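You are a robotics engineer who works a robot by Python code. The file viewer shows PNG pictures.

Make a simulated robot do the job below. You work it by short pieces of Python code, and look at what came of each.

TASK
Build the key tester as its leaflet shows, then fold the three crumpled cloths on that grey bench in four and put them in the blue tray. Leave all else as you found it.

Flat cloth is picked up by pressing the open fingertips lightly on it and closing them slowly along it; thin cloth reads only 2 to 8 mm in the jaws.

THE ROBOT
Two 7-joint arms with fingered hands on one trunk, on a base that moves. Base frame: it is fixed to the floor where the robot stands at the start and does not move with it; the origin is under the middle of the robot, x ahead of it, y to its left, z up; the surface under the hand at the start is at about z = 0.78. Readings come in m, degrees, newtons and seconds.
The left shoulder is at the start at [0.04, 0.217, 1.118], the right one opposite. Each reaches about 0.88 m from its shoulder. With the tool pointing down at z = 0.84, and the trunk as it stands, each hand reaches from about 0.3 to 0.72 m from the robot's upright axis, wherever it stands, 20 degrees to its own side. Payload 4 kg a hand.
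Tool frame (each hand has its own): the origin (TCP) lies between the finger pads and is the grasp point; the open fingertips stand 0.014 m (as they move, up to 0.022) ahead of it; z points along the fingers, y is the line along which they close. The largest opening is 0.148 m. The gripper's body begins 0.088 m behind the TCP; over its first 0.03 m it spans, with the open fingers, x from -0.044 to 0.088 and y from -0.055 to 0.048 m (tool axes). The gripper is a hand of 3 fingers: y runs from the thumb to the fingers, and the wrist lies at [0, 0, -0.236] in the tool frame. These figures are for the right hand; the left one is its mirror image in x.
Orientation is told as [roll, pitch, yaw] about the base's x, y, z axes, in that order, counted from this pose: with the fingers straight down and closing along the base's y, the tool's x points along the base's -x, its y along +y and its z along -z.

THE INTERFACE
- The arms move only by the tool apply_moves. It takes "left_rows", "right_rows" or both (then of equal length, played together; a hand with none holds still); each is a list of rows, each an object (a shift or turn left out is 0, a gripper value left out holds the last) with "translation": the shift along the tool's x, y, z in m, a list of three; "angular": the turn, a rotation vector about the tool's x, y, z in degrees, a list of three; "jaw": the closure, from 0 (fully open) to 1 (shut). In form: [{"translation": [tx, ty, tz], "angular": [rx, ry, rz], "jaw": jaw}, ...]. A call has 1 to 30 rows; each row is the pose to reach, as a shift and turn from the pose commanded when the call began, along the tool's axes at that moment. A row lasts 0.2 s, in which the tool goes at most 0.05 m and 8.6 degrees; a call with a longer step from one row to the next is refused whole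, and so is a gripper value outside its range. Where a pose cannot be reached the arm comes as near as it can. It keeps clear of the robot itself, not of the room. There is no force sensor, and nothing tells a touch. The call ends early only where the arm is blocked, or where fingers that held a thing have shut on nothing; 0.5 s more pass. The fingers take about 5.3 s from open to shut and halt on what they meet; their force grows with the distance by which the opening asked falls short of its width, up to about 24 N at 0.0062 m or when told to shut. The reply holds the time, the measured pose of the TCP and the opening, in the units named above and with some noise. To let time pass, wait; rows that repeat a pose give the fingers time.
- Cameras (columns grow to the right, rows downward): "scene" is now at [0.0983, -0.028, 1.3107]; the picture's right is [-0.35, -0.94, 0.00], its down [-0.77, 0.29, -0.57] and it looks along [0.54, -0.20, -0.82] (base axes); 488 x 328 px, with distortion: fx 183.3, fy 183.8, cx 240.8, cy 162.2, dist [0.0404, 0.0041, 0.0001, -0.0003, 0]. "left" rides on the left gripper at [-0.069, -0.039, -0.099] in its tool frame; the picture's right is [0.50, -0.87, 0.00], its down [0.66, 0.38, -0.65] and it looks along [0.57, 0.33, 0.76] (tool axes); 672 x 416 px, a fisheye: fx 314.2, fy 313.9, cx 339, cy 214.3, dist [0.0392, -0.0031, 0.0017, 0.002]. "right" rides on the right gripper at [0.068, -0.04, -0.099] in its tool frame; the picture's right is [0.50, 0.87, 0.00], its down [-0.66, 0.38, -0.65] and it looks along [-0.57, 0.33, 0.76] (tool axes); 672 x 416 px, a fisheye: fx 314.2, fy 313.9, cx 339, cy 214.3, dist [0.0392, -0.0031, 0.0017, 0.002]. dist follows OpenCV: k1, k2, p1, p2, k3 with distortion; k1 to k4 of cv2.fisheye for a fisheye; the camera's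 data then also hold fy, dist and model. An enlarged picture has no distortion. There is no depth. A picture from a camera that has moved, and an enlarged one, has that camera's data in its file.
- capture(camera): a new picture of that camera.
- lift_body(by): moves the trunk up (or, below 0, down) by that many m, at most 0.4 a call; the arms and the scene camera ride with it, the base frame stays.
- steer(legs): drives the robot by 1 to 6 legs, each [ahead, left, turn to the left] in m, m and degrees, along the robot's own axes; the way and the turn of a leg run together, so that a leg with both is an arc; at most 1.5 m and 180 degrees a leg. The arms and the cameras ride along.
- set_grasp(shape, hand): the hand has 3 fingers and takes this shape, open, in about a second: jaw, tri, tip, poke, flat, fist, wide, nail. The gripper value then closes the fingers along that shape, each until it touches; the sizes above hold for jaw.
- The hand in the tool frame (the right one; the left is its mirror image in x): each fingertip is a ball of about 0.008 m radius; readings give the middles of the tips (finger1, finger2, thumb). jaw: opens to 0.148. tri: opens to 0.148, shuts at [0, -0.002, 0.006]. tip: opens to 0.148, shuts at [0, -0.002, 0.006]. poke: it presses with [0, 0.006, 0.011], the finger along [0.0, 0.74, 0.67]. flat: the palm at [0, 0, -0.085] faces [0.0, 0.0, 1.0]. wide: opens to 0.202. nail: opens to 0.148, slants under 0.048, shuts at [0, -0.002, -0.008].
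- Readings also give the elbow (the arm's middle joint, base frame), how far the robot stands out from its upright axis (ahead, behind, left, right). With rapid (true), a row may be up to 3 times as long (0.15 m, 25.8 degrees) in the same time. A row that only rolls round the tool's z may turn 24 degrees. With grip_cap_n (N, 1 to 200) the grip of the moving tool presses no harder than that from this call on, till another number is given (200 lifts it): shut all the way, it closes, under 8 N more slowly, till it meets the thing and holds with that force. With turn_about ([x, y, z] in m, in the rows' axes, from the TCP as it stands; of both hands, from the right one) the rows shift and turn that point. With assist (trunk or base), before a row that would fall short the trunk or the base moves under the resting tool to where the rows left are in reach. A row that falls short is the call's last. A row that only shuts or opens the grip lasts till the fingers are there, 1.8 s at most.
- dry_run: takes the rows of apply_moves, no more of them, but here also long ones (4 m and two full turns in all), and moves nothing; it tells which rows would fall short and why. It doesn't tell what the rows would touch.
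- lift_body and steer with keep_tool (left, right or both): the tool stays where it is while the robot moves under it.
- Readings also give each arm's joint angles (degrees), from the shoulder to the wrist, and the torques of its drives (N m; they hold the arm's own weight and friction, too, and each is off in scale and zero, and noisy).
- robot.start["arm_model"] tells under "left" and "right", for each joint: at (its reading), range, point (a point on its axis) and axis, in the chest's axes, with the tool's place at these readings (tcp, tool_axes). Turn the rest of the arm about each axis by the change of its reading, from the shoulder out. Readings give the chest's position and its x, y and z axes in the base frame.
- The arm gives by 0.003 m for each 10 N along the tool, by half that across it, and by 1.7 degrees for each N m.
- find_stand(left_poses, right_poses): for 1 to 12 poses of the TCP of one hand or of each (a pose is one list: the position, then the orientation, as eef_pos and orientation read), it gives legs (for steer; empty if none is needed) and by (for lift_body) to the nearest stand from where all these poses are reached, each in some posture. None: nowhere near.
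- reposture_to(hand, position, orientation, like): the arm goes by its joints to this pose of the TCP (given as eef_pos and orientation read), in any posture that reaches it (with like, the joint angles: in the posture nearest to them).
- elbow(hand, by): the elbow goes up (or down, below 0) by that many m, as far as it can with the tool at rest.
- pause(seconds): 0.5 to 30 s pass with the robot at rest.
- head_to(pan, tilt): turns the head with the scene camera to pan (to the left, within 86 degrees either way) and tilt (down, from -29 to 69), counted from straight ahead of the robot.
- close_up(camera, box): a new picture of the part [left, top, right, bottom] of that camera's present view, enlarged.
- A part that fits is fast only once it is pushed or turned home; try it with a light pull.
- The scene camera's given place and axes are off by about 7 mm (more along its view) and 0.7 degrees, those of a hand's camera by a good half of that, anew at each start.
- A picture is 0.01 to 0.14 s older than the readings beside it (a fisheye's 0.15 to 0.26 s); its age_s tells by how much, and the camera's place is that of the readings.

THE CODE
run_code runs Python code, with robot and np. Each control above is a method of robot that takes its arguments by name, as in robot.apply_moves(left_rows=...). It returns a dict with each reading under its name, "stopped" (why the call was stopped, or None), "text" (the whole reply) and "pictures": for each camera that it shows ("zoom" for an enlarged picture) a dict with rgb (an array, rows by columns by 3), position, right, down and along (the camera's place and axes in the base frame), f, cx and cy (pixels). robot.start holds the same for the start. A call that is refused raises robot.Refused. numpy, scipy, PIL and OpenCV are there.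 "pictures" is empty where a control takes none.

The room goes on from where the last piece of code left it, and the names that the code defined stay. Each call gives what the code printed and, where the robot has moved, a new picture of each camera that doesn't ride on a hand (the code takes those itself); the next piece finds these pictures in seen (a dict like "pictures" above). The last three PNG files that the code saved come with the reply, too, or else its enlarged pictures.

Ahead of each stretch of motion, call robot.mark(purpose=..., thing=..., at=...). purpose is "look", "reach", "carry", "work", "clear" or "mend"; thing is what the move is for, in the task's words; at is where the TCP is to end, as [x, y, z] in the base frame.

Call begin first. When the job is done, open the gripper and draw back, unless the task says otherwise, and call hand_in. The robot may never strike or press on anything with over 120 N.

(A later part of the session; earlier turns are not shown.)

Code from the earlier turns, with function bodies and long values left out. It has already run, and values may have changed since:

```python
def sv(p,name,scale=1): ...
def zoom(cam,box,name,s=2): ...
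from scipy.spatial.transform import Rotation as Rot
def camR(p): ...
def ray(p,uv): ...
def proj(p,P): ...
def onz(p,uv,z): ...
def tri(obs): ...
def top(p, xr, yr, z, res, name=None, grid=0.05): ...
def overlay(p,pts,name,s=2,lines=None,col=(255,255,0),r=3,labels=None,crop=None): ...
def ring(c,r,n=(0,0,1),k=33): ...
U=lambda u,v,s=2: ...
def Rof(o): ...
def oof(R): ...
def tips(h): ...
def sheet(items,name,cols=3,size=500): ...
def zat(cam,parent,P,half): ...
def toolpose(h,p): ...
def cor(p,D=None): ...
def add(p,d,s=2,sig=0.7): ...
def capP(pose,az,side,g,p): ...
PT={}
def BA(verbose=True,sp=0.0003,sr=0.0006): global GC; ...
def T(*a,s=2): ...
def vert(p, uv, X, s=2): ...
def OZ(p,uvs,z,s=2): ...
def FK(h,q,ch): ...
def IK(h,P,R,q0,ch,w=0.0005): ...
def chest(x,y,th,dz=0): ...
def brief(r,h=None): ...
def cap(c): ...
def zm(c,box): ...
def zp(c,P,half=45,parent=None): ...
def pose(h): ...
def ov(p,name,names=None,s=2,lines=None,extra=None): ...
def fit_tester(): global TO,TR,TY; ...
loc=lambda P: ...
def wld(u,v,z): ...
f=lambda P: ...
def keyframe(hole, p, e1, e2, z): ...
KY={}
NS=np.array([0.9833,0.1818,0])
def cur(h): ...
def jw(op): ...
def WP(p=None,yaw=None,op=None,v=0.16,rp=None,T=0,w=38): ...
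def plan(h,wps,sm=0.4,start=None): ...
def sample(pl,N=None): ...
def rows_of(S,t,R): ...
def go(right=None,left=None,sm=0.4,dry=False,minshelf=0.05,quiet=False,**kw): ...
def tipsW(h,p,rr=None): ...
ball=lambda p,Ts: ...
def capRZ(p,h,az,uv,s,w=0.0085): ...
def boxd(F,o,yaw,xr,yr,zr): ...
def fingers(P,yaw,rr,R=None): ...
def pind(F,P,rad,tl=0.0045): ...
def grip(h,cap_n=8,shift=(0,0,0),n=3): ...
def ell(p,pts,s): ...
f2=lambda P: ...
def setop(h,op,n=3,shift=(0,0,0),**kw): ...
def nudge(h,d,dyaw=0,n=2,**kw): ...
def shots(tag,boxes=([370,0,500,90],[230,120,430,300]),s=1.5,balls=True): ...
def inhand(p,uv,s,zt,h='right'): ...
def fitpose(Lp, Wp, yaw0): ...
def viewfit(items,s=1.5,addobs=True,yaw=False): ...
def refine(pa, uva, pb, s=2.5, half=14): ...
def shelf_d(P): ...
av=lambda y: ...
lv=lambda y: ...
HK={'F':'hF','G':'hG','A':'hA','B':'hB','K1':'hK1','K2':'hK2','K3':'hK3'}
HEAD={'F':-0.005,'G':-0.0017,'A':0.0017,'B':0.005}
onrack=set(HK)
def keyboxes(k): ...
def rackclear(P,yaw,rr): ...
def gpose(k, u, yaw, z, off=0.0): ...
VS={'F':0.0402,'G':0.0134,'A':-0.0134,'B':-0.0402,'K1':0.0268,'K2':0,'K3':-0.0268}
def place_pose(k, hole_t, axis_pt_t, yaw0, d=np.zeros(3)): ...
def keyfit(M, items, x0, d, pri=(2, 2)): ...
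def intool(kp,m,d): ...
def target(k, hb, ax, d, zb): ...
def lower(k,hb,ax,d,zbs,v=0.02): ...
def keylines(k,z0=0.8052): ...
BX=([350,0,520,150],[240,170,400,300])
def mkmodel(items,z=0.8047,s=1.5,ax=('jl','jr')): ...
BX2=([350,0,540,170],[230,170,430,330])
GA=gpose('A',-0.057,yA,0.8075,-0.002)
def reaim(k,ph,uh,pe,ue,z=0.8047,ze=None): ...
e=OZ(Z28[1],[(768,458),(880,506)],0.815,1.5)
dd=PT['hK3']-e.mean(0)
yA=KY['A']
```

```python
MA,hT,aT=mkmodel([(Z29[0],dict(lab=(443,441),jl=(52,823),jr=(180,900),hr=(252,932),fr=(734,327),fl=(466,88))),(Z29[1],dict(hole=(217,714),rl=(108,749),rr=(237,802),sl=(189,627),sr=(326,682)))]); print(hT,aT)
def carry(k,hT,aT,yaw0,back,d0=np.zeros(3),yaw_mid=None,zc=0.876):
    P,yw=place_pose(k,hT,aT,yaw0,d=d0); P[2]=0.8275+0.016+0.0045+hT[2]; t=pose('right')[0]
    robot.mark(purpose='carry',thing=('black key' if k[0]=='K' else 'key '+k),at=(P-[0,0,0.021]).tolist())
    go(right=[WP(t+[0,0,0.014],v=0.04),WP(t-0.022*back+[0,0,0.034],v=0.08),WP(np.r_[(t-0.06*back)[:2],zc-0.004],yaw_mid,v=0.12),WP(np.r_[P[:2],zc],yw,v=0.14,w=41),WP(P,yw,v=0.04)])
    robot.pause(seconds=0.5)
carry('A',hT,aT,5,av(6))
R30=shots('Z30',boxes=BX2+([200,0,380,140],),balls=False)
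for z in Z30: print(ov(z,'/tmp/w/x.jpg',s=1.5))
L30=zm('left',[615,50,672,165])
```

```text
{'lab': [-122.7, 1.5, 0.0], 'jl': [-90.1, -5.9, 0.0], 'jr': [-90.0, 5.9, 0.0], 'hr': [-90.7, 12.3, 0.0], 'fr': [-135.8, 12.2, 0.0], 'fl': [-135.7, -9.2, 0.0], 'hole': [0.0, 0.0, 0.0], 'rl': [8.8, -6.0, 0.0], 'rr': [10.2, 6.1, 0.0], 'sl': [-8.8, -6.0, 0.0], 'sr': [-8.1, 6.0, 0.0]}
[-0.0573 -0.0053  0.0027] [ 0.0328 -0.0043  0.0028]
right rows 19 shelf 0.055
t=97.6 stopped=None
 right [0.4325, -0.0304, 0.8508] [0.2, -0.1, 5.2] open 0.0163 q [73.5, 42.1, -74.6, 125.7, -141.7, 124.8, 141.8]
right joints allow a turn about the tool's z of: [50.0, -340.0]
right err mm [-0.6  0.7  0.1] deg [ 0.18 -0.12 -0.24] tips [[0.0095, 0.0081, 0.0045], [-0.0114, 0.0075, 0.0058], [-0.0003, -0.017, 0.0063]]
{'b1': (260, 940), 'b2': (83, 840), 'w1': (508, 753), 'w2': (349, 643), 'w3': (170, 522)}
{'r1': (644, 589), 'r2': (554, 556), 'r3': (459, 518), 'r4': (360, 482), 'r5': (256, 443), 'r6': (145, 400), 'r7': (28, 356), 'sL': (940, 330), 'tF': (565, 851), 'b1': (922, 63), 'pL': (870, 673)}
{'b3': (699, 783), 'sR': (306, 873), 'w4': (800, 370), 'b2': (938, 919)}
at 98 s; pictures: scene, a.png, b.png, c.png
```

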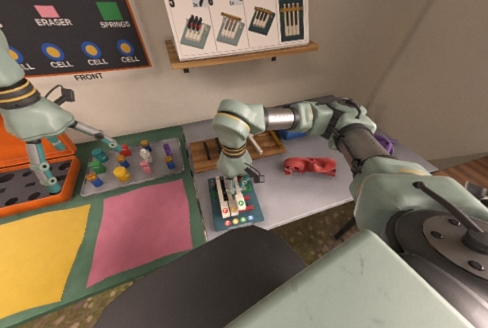

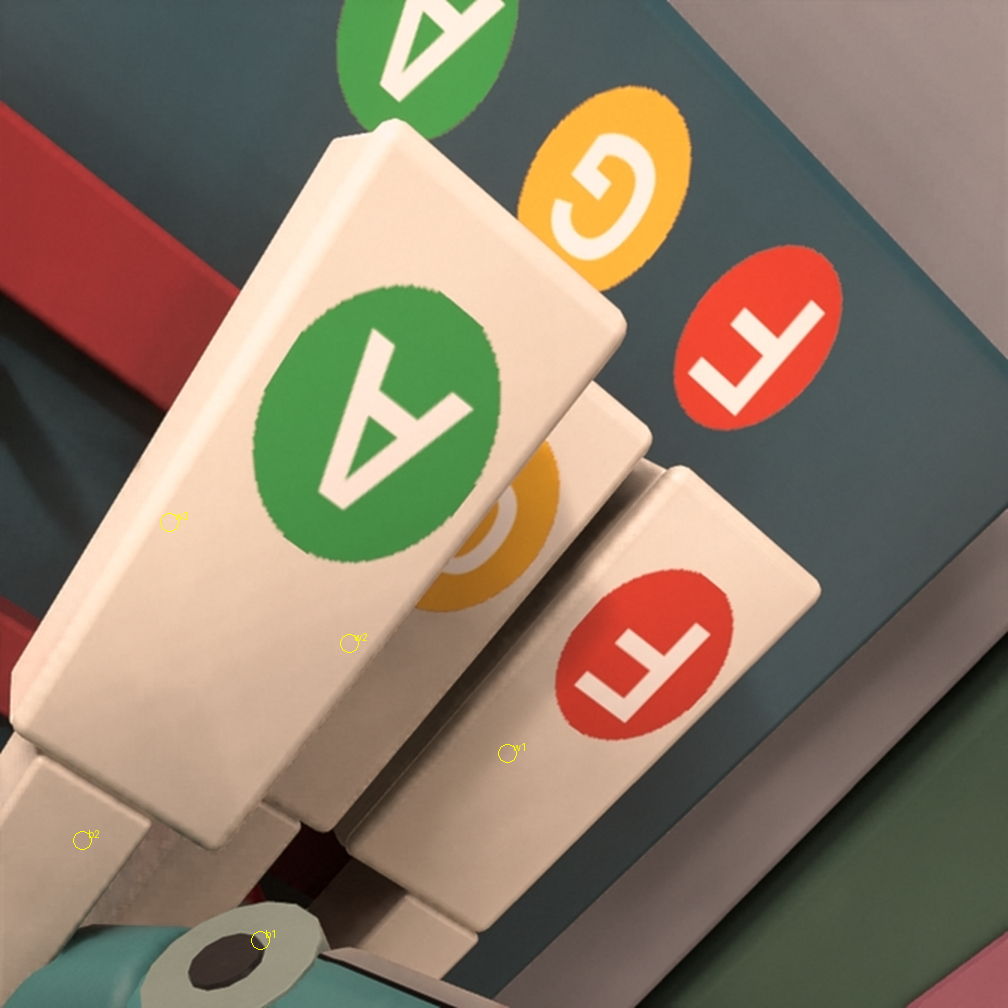

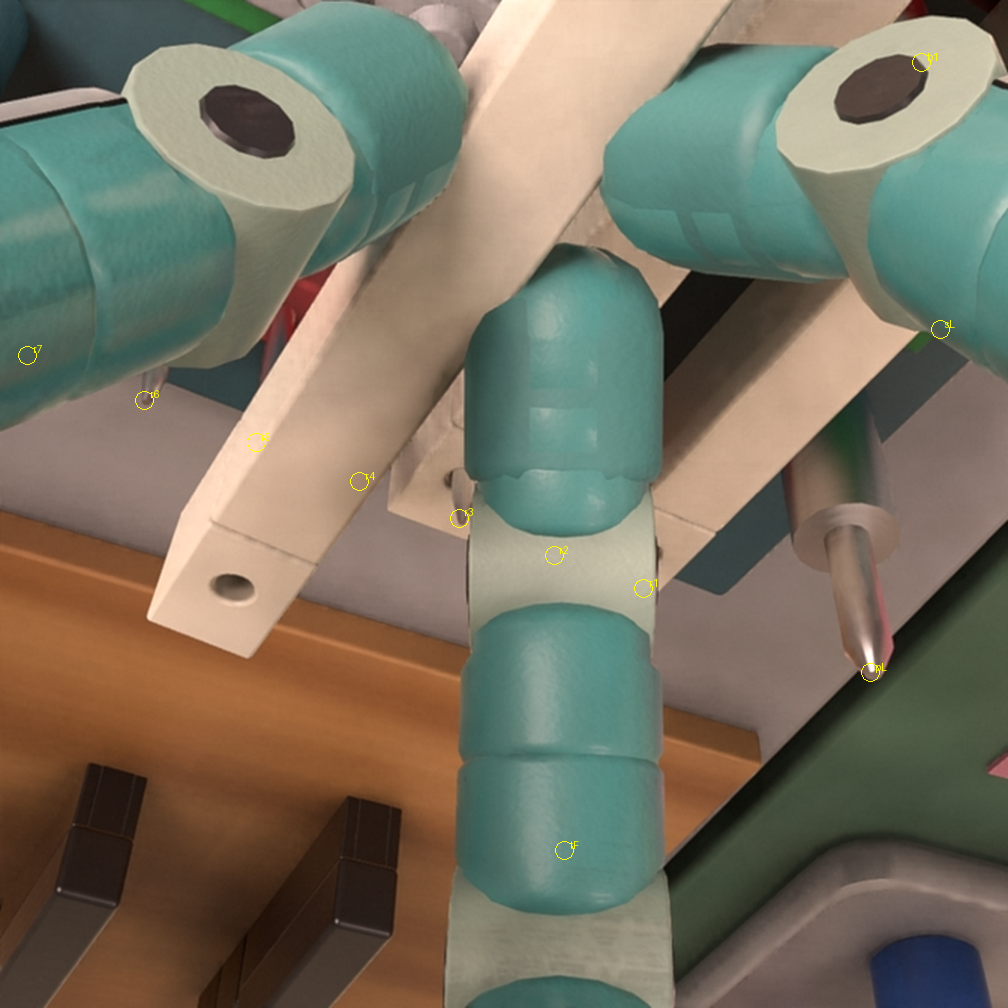

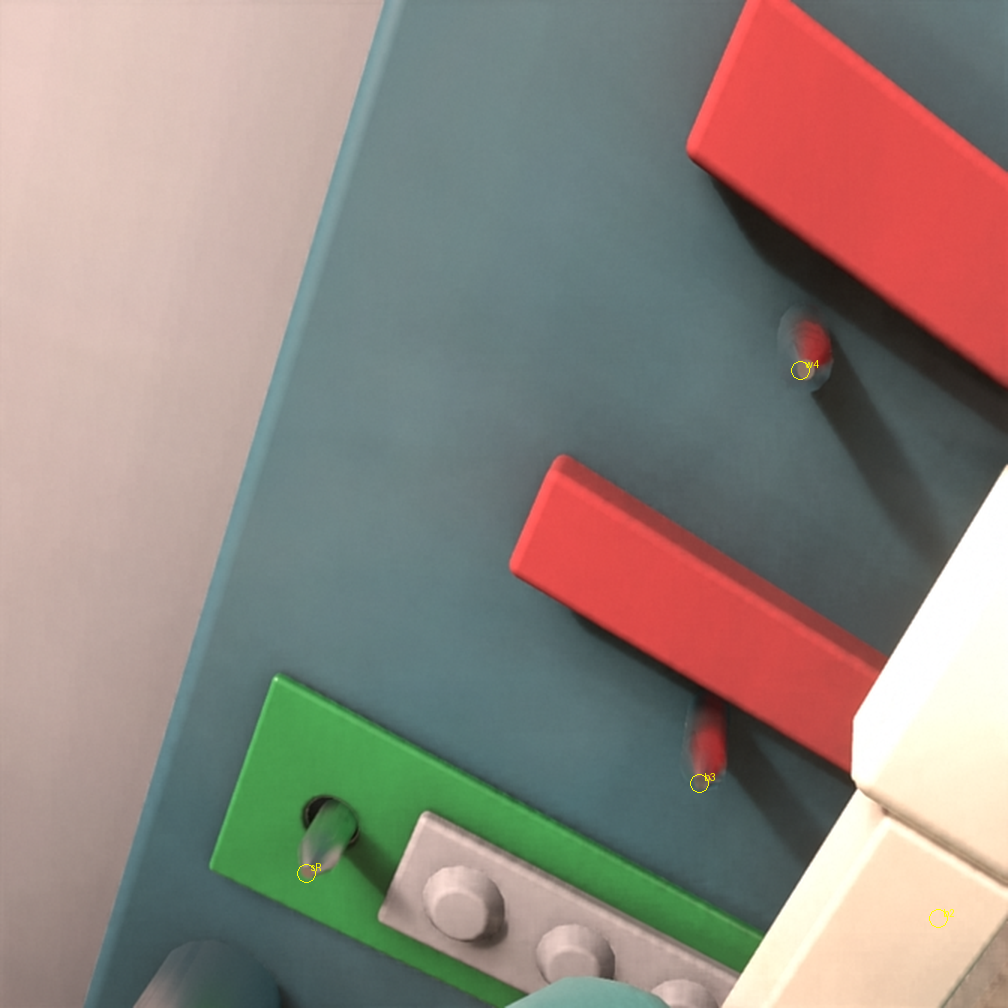

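```python
d=viewfit([(Z30[2],dict(w4=(804,369),sR=(310,870))),(Z30[1],dict(r6=(146,402),r3=(460,520),pL=(871,672)))])
# nominal white key seen head first, from the ungripped pictures of A
M0,_,_=mkmodel([(Z28[0],dict(lab=(316,464),jl=(9,784),jr=(119,847),hr=(181,871),fr=(544,368),fl=(319,184))),(Z28[1],dict(hole=(253,571),rl=(155,607),rr=(272,651),sl=(229,489),sr=(347,537)))])
def addbottom(M,p,k,name,uv,like):
    Rk=Rot.from_euler('z',KY[k],degrees=True).as_matrix(); X=OZ(p,[uv],0.8047-0.0155,1.5)[0]; M[name]=(X-PT[HK[k]])@Rk; print(name,np.round(M[name]*1e3,1))
addbottom(M0,Z28[0],'A','flb',(272,184),'fl'); addbottom(M0,Z28[1],'A','rlb',(185,492),'rl')
itR=[(Z30[0],1.5,1.2,dict(lab=(377,424),jl=(38,756),jr=(151,824),hr=(220,848),fr=(628,326),fl=(395,119),flb=(334,138))),(Z30[1],1.5,1.2,dict(hole=(231,589),rl=(148,618),rr=(249,658),sl=(212,521),sr=(318,565),rlb=(180,513)))]
x,kp=keyfit(M0,itR,[0,-0.0134,0.8488,0,0,0],d,pri=(4,2))
print('hole bottom',kp([0,0,-0.016])*1e3,'slot',kp([-0.107,HEAD['A'],-0.016])*1e3,loc(PT['r5'])*1e3,loc(PT['w3'])*1e3)
ov(L30,'a.png',s=1.5,extra=[wld(*kp([0,0,0]))])
```

```text
view offset mm [-0.2   0.11  0.09] rms mm 0.16
{'lab': [-122.2, 1.6, 0.0], 'jl': [-89.7, -5.8, 0.0], 'jr': [-89.8, 5.8, 0.0], 'hr': [-90.7, 11.9, 0.0], 'fr': [-135.2, 12.0, 0.0], 'fl': [-135.3, -9.0, 0.0], 'hole': [0.0, 0.0, 0.0], 'rl': [9.1, -6.1, 0.0], 'rr': [9.5, 5.8, 0.0], 'sl': [-8.7, -5.9, 0.0], 'sr': [-8.4, 5.6, 0.0]}
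flb [-134.5   -9.   -15.5]
rlb [  9.3  -6.  -15.5]
hole uvz mm [ -0.7 -12.9 848.9] rpy [ 2.75 -0.71  0.05] sd [0.06 0.1  0.12] [0.44 0.14 0.06] maxres 2.3
hole bottom [ -0.516  -12.1041 832.9551] slot [-107.5103  -10.502   831.7119] [ -0.0139 -13.253  827.1085] [-106.5802  -11.6619  815.2536]
at 98 s; pictures: a.png
```

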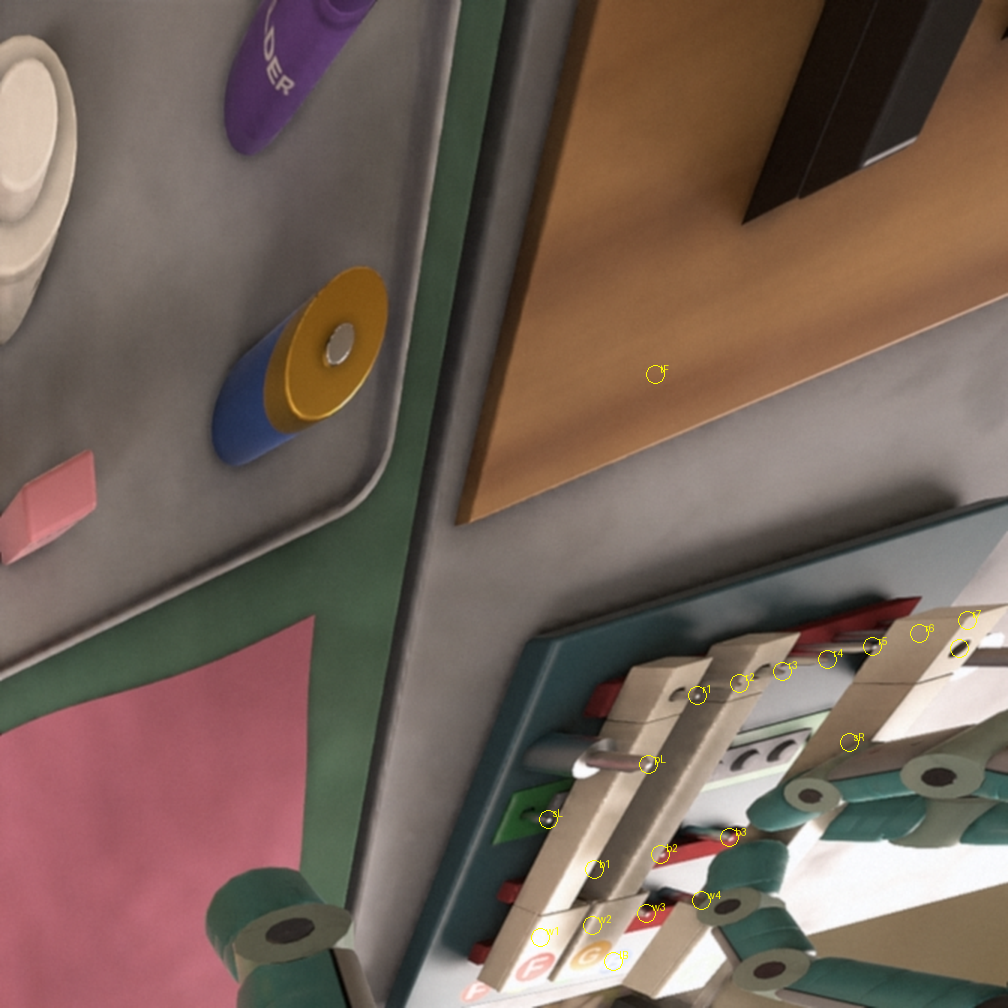

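```python
def target(k,hb,ax,d,zb,tilt=None):
    t,R,o=cur('right')
    if tilt is not None: R=TR@Rot.from_euler('xy',tilt,degrees=True).as_matrix()@TR.T@R
    a=(R@(hb-ax))[:2]; dy=(TY-np.degrees(np.arctan2(a[1],a[0]))+180)%360-180
    R2=Rot.from_euler('z',dy,degrees=True).as_matrix()@R; o2=oof(R2); o2[2]+=360*np.round((o[2]-o2[2])/360)
    return wld(0,VS[k],zb)+d-R2@hb,o2[2],o2[:2]
def lower(k,hb,ax,d,zbs,v=0.02,tilt=None):
    for i,zb in enumerate(zbs):
        P,yw,rp=target(k,hb,ax,d,zb,tilt if i==0 else None); t=pose('right')[0]
        w=[WP(np.r_[P[:2],max(P[2],t[2]-0.002)],yw,rp=rp,v=v,w=10),WP(P,v=v)]
        go(right=w,sm=0.2,quiet=True)
        t,R=pose('right'); e=(loc(t+R@hb-d)-[0,VS[k],0])*1e3; e2=(loc(t+R@ax-d)-[0,VS[k],0])*1e3; print('  hole bottom now',np.round(e,1),'axis pt',np.round(e2,1))
        if np.hypot(*e[:2])>1.2 or abs(e2[1])>1.2: print('  off line, stopped'); break
hb=intool(kp,[0,0,-0.016],d); axp=intool(kp,[-0.107,0.0002,-0.016],d)
lower('A',hb,axp,d,[0.8285,0.8228,0.8115],tilt=[-2.2,0.4])
robot.pause(seconds=0.5)
R31=shots('Z31',boxes=BX2,balls=False)
```

```text
t=99.2 stopped=None
 right [0.4337, -0.0312, 0.847] [-2.3, 0.2, 5.2] open 0.0163 q [74.6, 40.9, -76.8, 124.4, -142.4, 126.3, 141.4]
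right joints allow a turn about the tool's z of: [50.0, -340.0]
right err mm [ 0.5 -0.4  0.5] deg [-0.26 -0.11 -0.06] tips [[0.0095, 0.0081, 0.0045], [-0.0114, 0.0075, 0.0058], [-0.0003, -0.017, 0.0063]]
  hole bottom now [  0.5  -0.5 829.1] axis pt [-106.5   -0.4  828.3]
t=100.1 stopped=None
 right [0.433, -0.0302, 0.8409] [-2.1, 0.4, 5.2] open 0.0162 q [73.8, 40.8, -76.9, 124.3, -142.9, 125.7, 141.6]
right joints allow a turn about the tool's z of: [50.0, -340.0]
right err mm [-0.3  0.5  0.2] deg [ 0.11  0.15 -0.03] tips [[0.0098, 0.008, 0.0042], [-0.0094, 0.0066, 0.005], [-0.0003, -0.017, 0.0063]]
  hole bottom now [ -0.3   0.6 822.8] axis pt [-107.3    0.6  822.3]
t=101.4 stopped=None
 right [0.4329, -0.0314, 0.8292] [-2.1, 0.3, 5.2] open 0.0163 q [72.3, 41.0, -77.5, 124.1, -143.9, 124.5, 141.8]
right joints allow a turn about the tool's z of: [50.0, -340.0]
right err mm [-0.4 -0.5 -0.3] deg [-0.01 -0.05 -0.05] tips [[0.0098, 0.008, 0.0042], [-0.0094, 0.0066, 0.005], [-0.0003, -0.017, 0.0063]]
  hole bottom now [ -0.4  -0.6 811.2] axis pt [-107.4   -0.5  810.6]
at 102 s; pictures: scene, a.png, b.png
```

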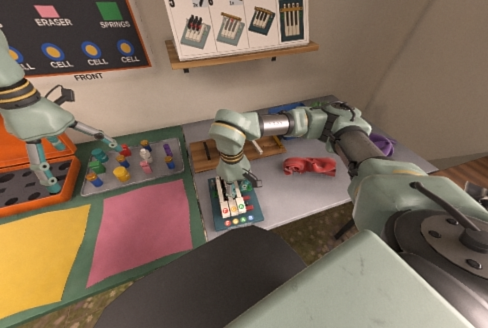

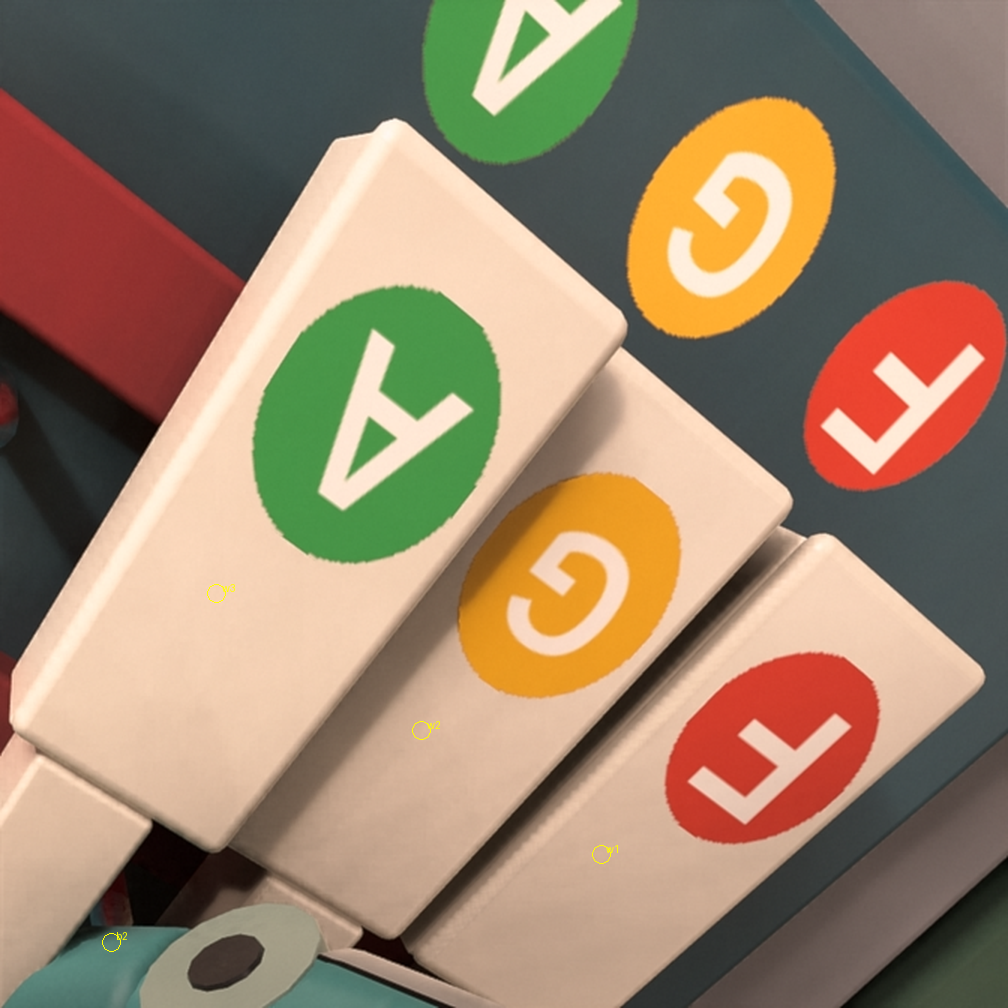

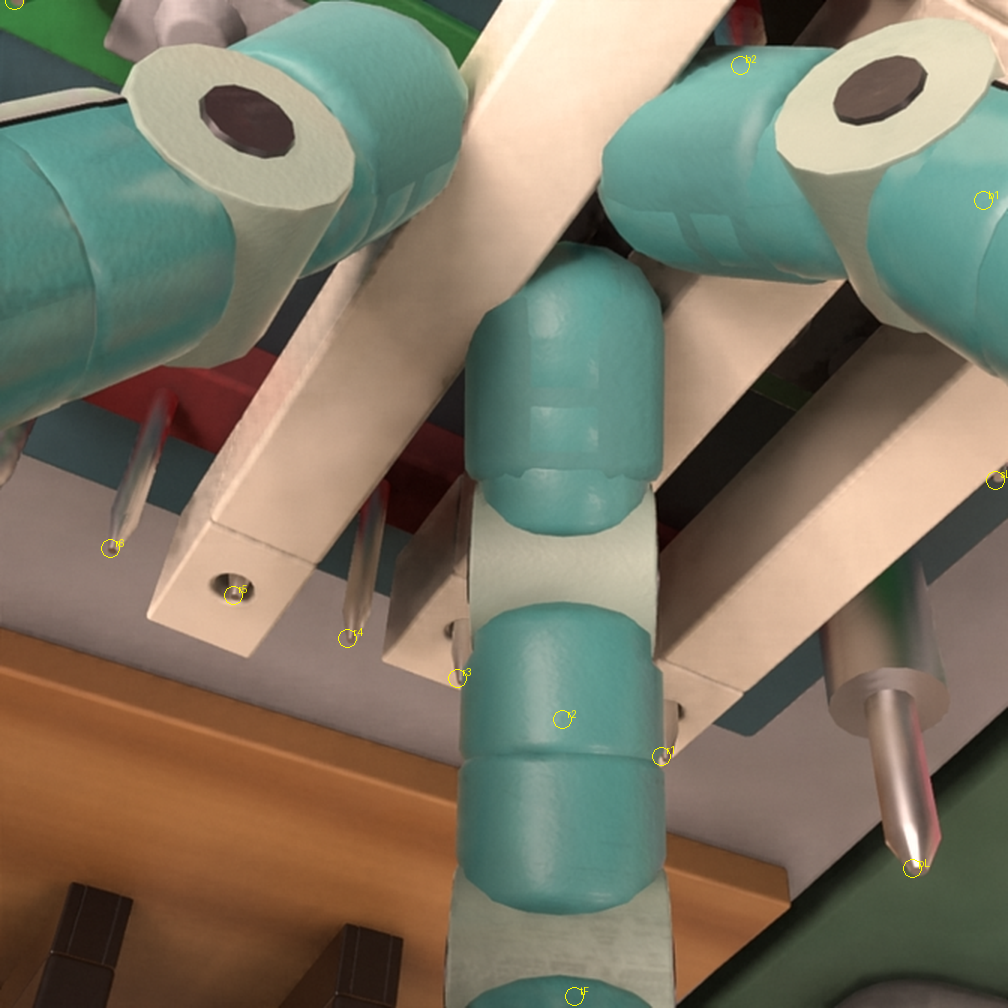

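```python
t=pose('right')[0]; onrack.discard('A')
robot.mark(purpose='clear',thing='key A',at=(t+[0,0,0.04]).tolist())
go(right=[WP(op=0.0235),WP(T=0.4),WP(t+[0,0,0.04],5,v=0.07)],sm=0.2)
L32=zm('left',[600,55,672,170]); ov(L32,'c.png',s=1.5,lines=keylines('F')+keylines('G')+keylines('A'))
yB=KY['B']; GB=gpose('B',-0.057,yB,0.8073,0); print(GB@NS,rackclear(GB,yB,0.0205))
robot.mark(purpose='reach',thing='key B',at=GB.tolist())
go(right=[WP(GB-0.04*av(9)+[0,0,0.058],yB,0.026,v=0.16,w=41),WP(GB+[0,0,0.022],v=0.06)])
robot.pause(seconds=0.5)
R32=shots('Z32',boxes=BX,balls=False)
```

```text
right rows 8 shelf 0.263
t=104.8 stopped=None
 right [0.4329, -0.0315, 0.8695] [0.0, 0.4, 5.2] open 0.0223 q [75.8, 42.1, -73.6, 125.6, -139.5, 126.7, 141.0]
right joints allow a turn about the tool's z of: [50.0, -330.0]
right err mm [-0.2 -0.5  0.5] deg [0.02 0.32 0.24] tips [[0.0155, 0.0089, 0.0056], [-0.0167, 0.0086, 0.0064], [-0.0004, -0.0197, 0.0066]]
0.635604247764386 {'B': [-0.1, 0.3, 1.9]}
right rows 30 shelf 0.06
t=111.4 stopped=None
 right [0.6744, -0.1457, 0.8292] [-0.1, 0.2, -164.3] open 0.0274 q [92.7, 44.5, -105.3, 70.6, -111.4, 92.7, -88.6]
right joints allow a turn about the tool's z of: [280.0, -80.0]
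right err mm [ 1.9  0.6 -0.2] deg [-0.16  0.23 -0.04] tips [[0.0174, 0.0098, 0.0067], [-0.0176, 0.0106, 0.0059], [0.0, -0.0208, 0.0053]]
at 112 s; pictures: scene, c.png, a.png, b.png
```

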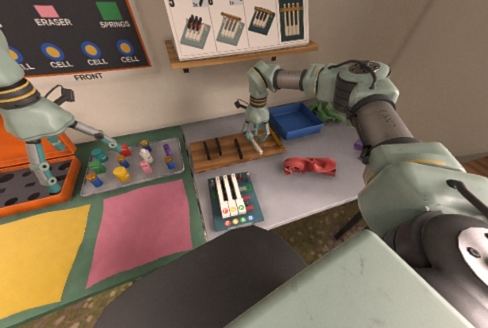

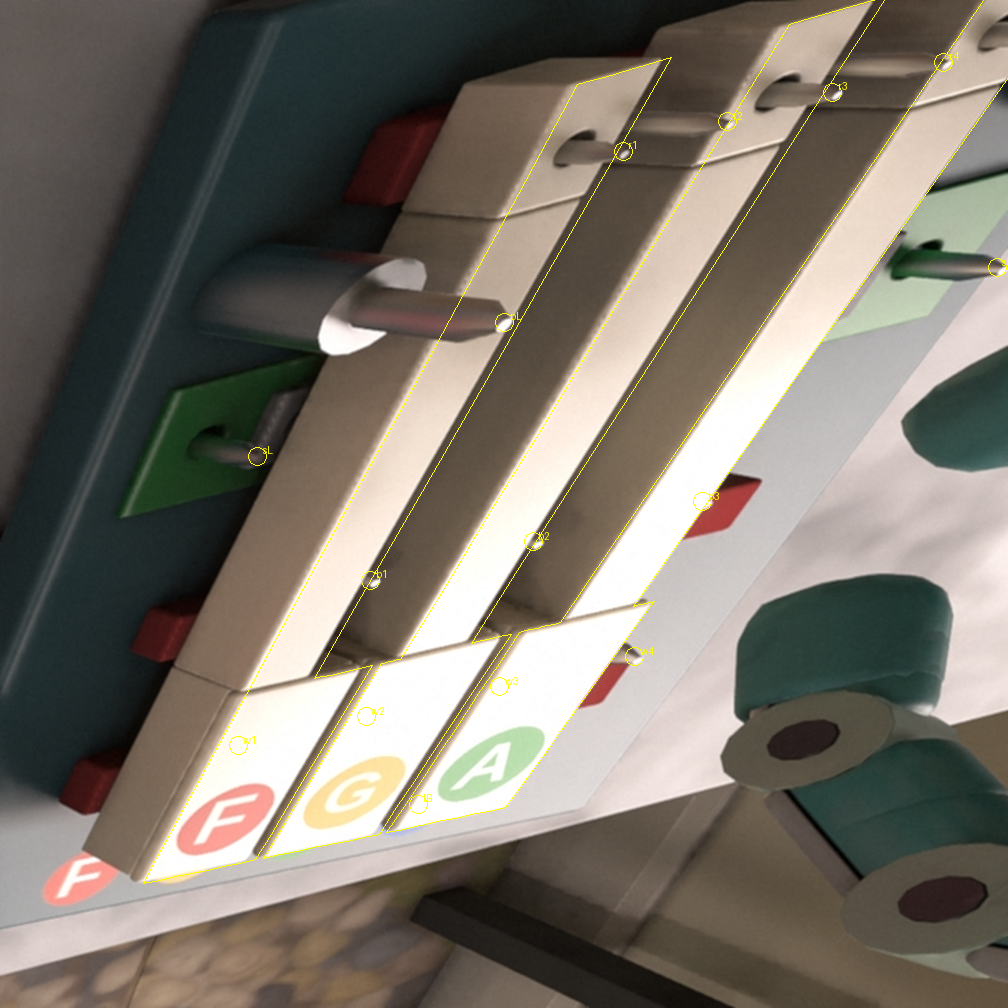

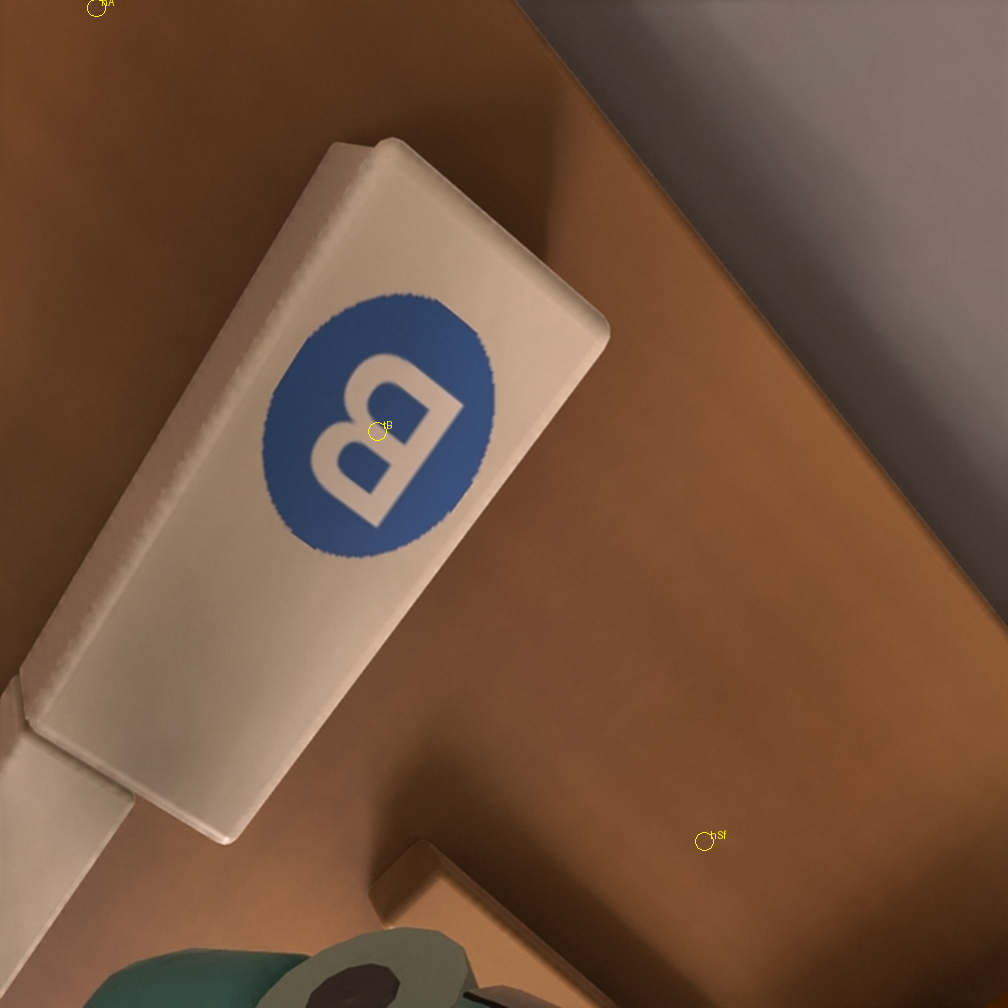

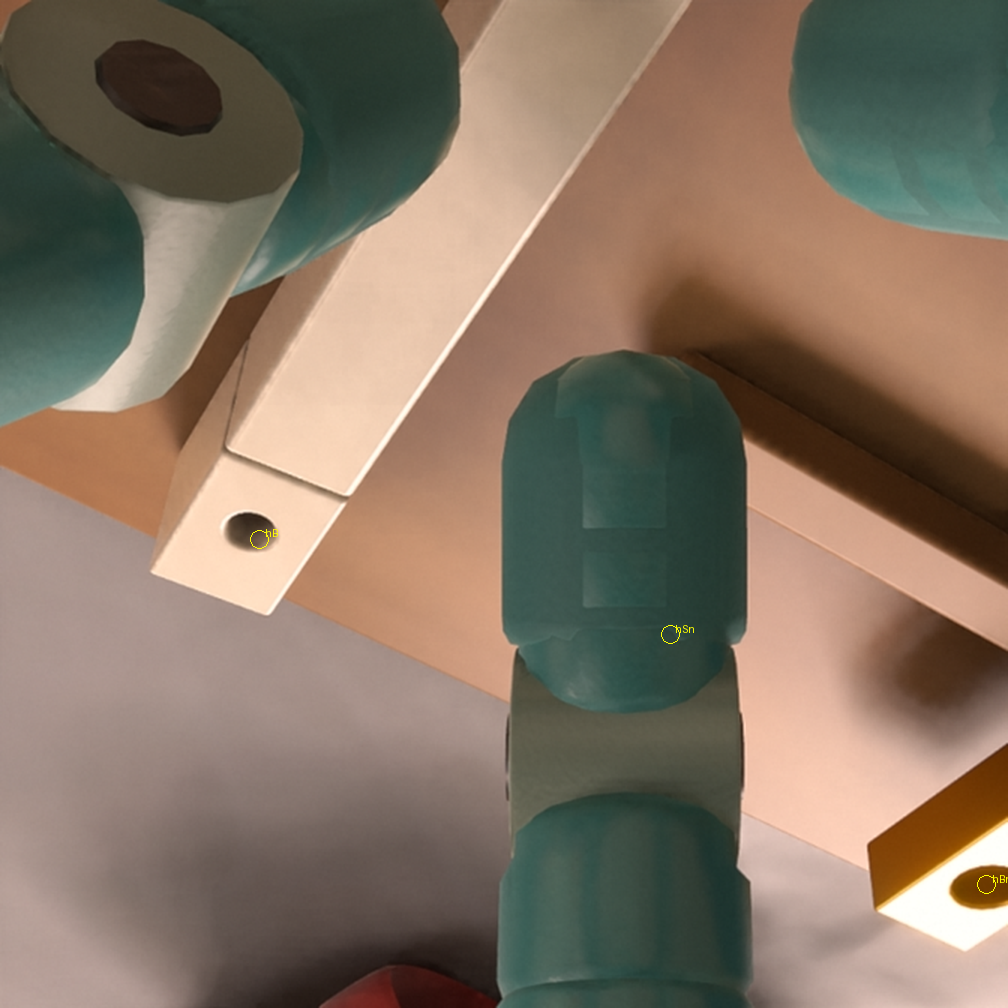

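```python
reaim('B',Z32[1],(249,531),Z32[0],[(27,731),(135,798)])
MB,_,_=mkmodel([(Z32[0],dict(lab=(379,426),jl=(27,731),jr=(135,798),hr=(227,843),fr=(611,335),fl=(392,138))),(Z32[1],dict(hole=(249,531),rl=(151,572),rr=(269,615),sl=(226,447),sr=(349,497)))])
addbottom(MB,Z32[0],'B','flb',(333,142),'fl'); addbottom(MB,Z32[1],'B','rlb',(177,462),'rl')
yB=KY['B']; GB=gpose('B',-0.057,yB,0.8072,0)
go(right=[WP(GB+[0,0,0.012],yB,v=0.04),WP(GB,v=0.02)],sm=0.2)
r=setop('right',0.012,n=4,grip_cap_n=4)
R33=shots('Z33',boxes=BX,balls=False)
```

```text
B moved [0.6 1.6 0.5] yaw 195.75 -> 195.15 w 11.3
{'lab': [-121.9, 4.9, 0.0], 'jl': [-89.6, -5.7, 0.0], 'jr': [-89.5, 5.7, 0.0], 'hr': [-90.4, 15.2, 0.0], 'fr': [-134.7, 15.4, 0.0], 'fl': [-135.0, -5.7, 0.0], 'hole': [0.0, 0.0, 0.0], 'rl': [9.5, -5.6, 0.0], 'rr': [9.4, 6.1, 0.0], 'sl': [-8.6, -5.8, 0.0], 'sr': [-8.5, 5.9, 0.0]}
flb [-134.2   -5.9  -15.5]
rlb [ 10.4  -5.7 -15.5]
right rows 6 shelf 0.061
t=113.4 stopped=None
 right [0.6733, -0.1456, 0.8073] [-0.1, 0.1, -164.8] open 0.0274 q [90.2, 44.2, -104.9, 70.0, -111.5, 90.3, -87.1]
right joints allow a turn about the tool's z of: [280.0, -80.0]
right err mm [-0.  -0.3 -0.1] deg [-0.19  0.18  0.03] tips [[0.0174, 0.0098, 0.0067], [-0.0176, 0.0106, 0.0059], [0.0, -0.0208, 0.0053]]
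t=114.8 stopped=None
 right [0.6732, -0.1459, 0.8074] [-0.1, 0.1, -164.8] open 0.0157 q [90.2, 44.2, -104.9, 70.0, -111.5, 90.3, -87.1]
right joints allow a turn about the tool's z of: [280.0, -80.0]
tips [[0.0106, 0.0082, 0.0053], [-0.0112, 0.0076, 0.0055], [0.0002, -0.017, 0.006]] tq [17.26, 0.97, 6.14, 0.44, -0.04, 0.0, -0.06] pose [ 0.674  -0.1455  0.8072]
at 115 s; pictures: scene, a.png, b.png
```

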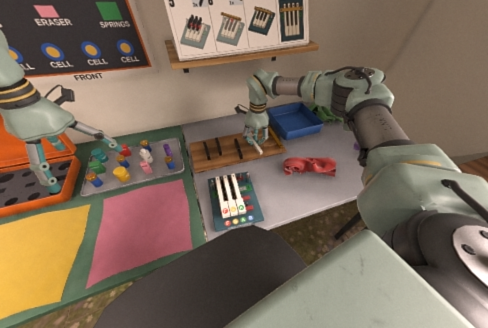

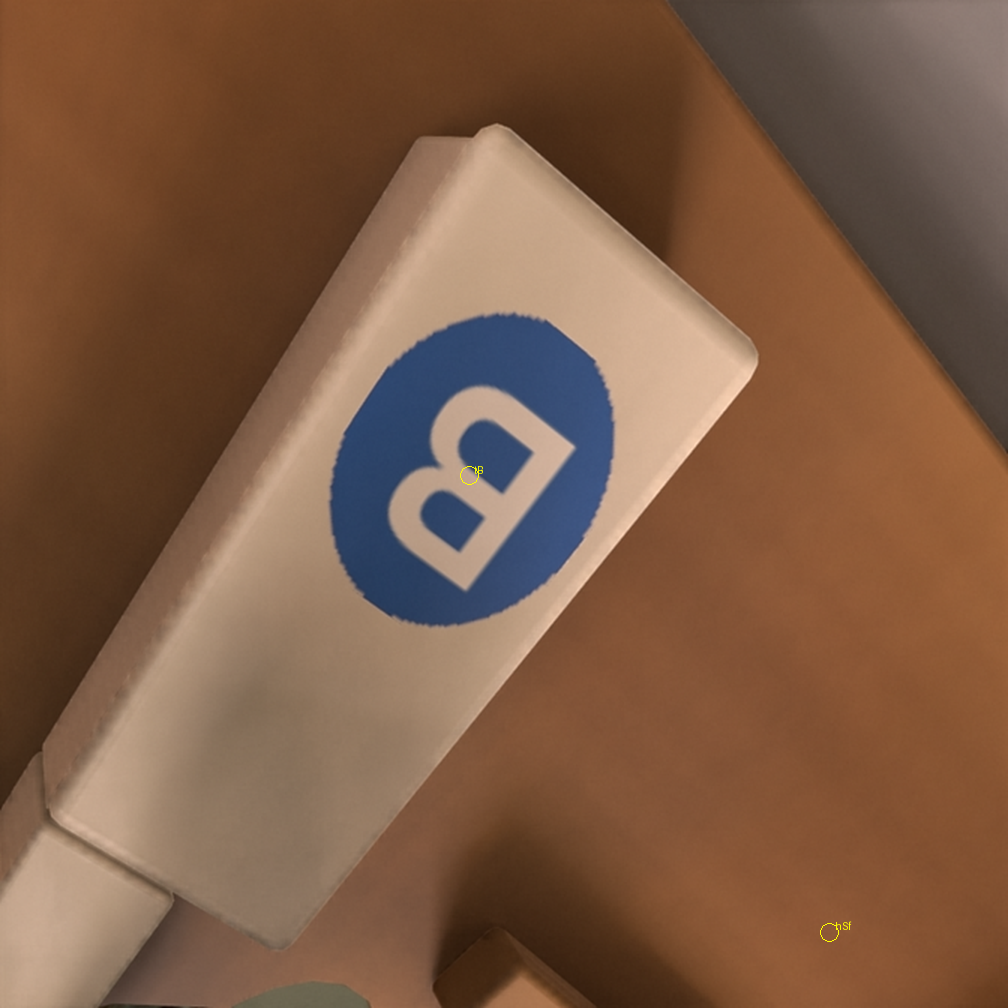

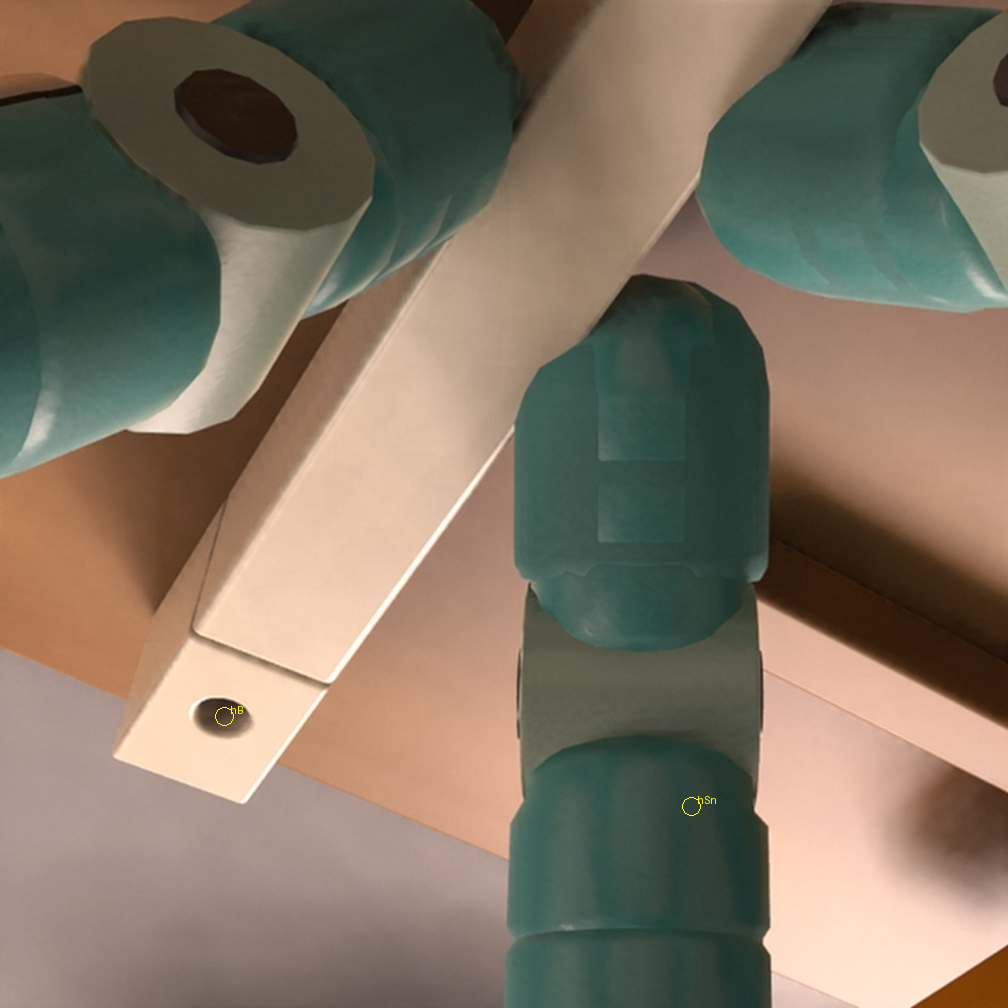

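```python
_,hT,aT=mkmodel([(Z33[0],dict(jl=(50,820),jr=(174,896))),(Z33[1],dict(hole=(221,718)))]); print(hT,aT)
carry('B',hT,aT,5,av(13),yaw_mid=175)
R34=shots('Z34',boxes=BX2+([170,0,380,170],),balls=False)
for z in Z34: print(ov(z,'/tmp/w/x.jpg',s=1.5))
```

```text
{'jl': [-90.2, -5.7, 0.0], 'jr': [-89.9, 5.7, 0.0], 'hole': [0.0, 0.0, 0.0]}
[-0.0571 -0.0049  0.0023] [ 0.033  -0.0048  0.0026]
right rows 33 shelf 0.066
t=122.3 stopped=None
 right [0.4341, -0.0577, 0.8505] [-0.1, 0.4, 5.1] open 0.0161 q [73.3, 46.7, -74.6, 127.4, -140.0, 123.4, 140.2]
right joints allow a turn about the tool's z of: [50.0, -340.0]
right err mm [-1.4 -0.1  0.2] deg [-0.13  0.34  0.18] tips [[0.0099, 0.0084, 0.0054], [-0.0092, 0.0079, 0.005], [0.0002, -0.017, 0.006]]
{'b3': (83, 849), 'lB': (449, 70), 'w4': (196, 550), 'b2': (260, 949), 'w1': (666, 872), 'w2': (527, 776), 'w3': (370, 672)}
{'hG': (52, 778), 'pR': (101, 392), 'r1': (815, 664), 'r2': (733, 634), 'r3': (647, 600), 'r4': (557, 567), 'r5': (463, 531), 'r6': (363, 493), 'r7': (258, 453), 'sR': (309, 29), 'tF': (688, 901), 'b2': (922, 74)}
{'b3': (950, 817), 'sR': (631, 880)}
at 123 s; pictures: scene, a.png, b.png, c.png
```

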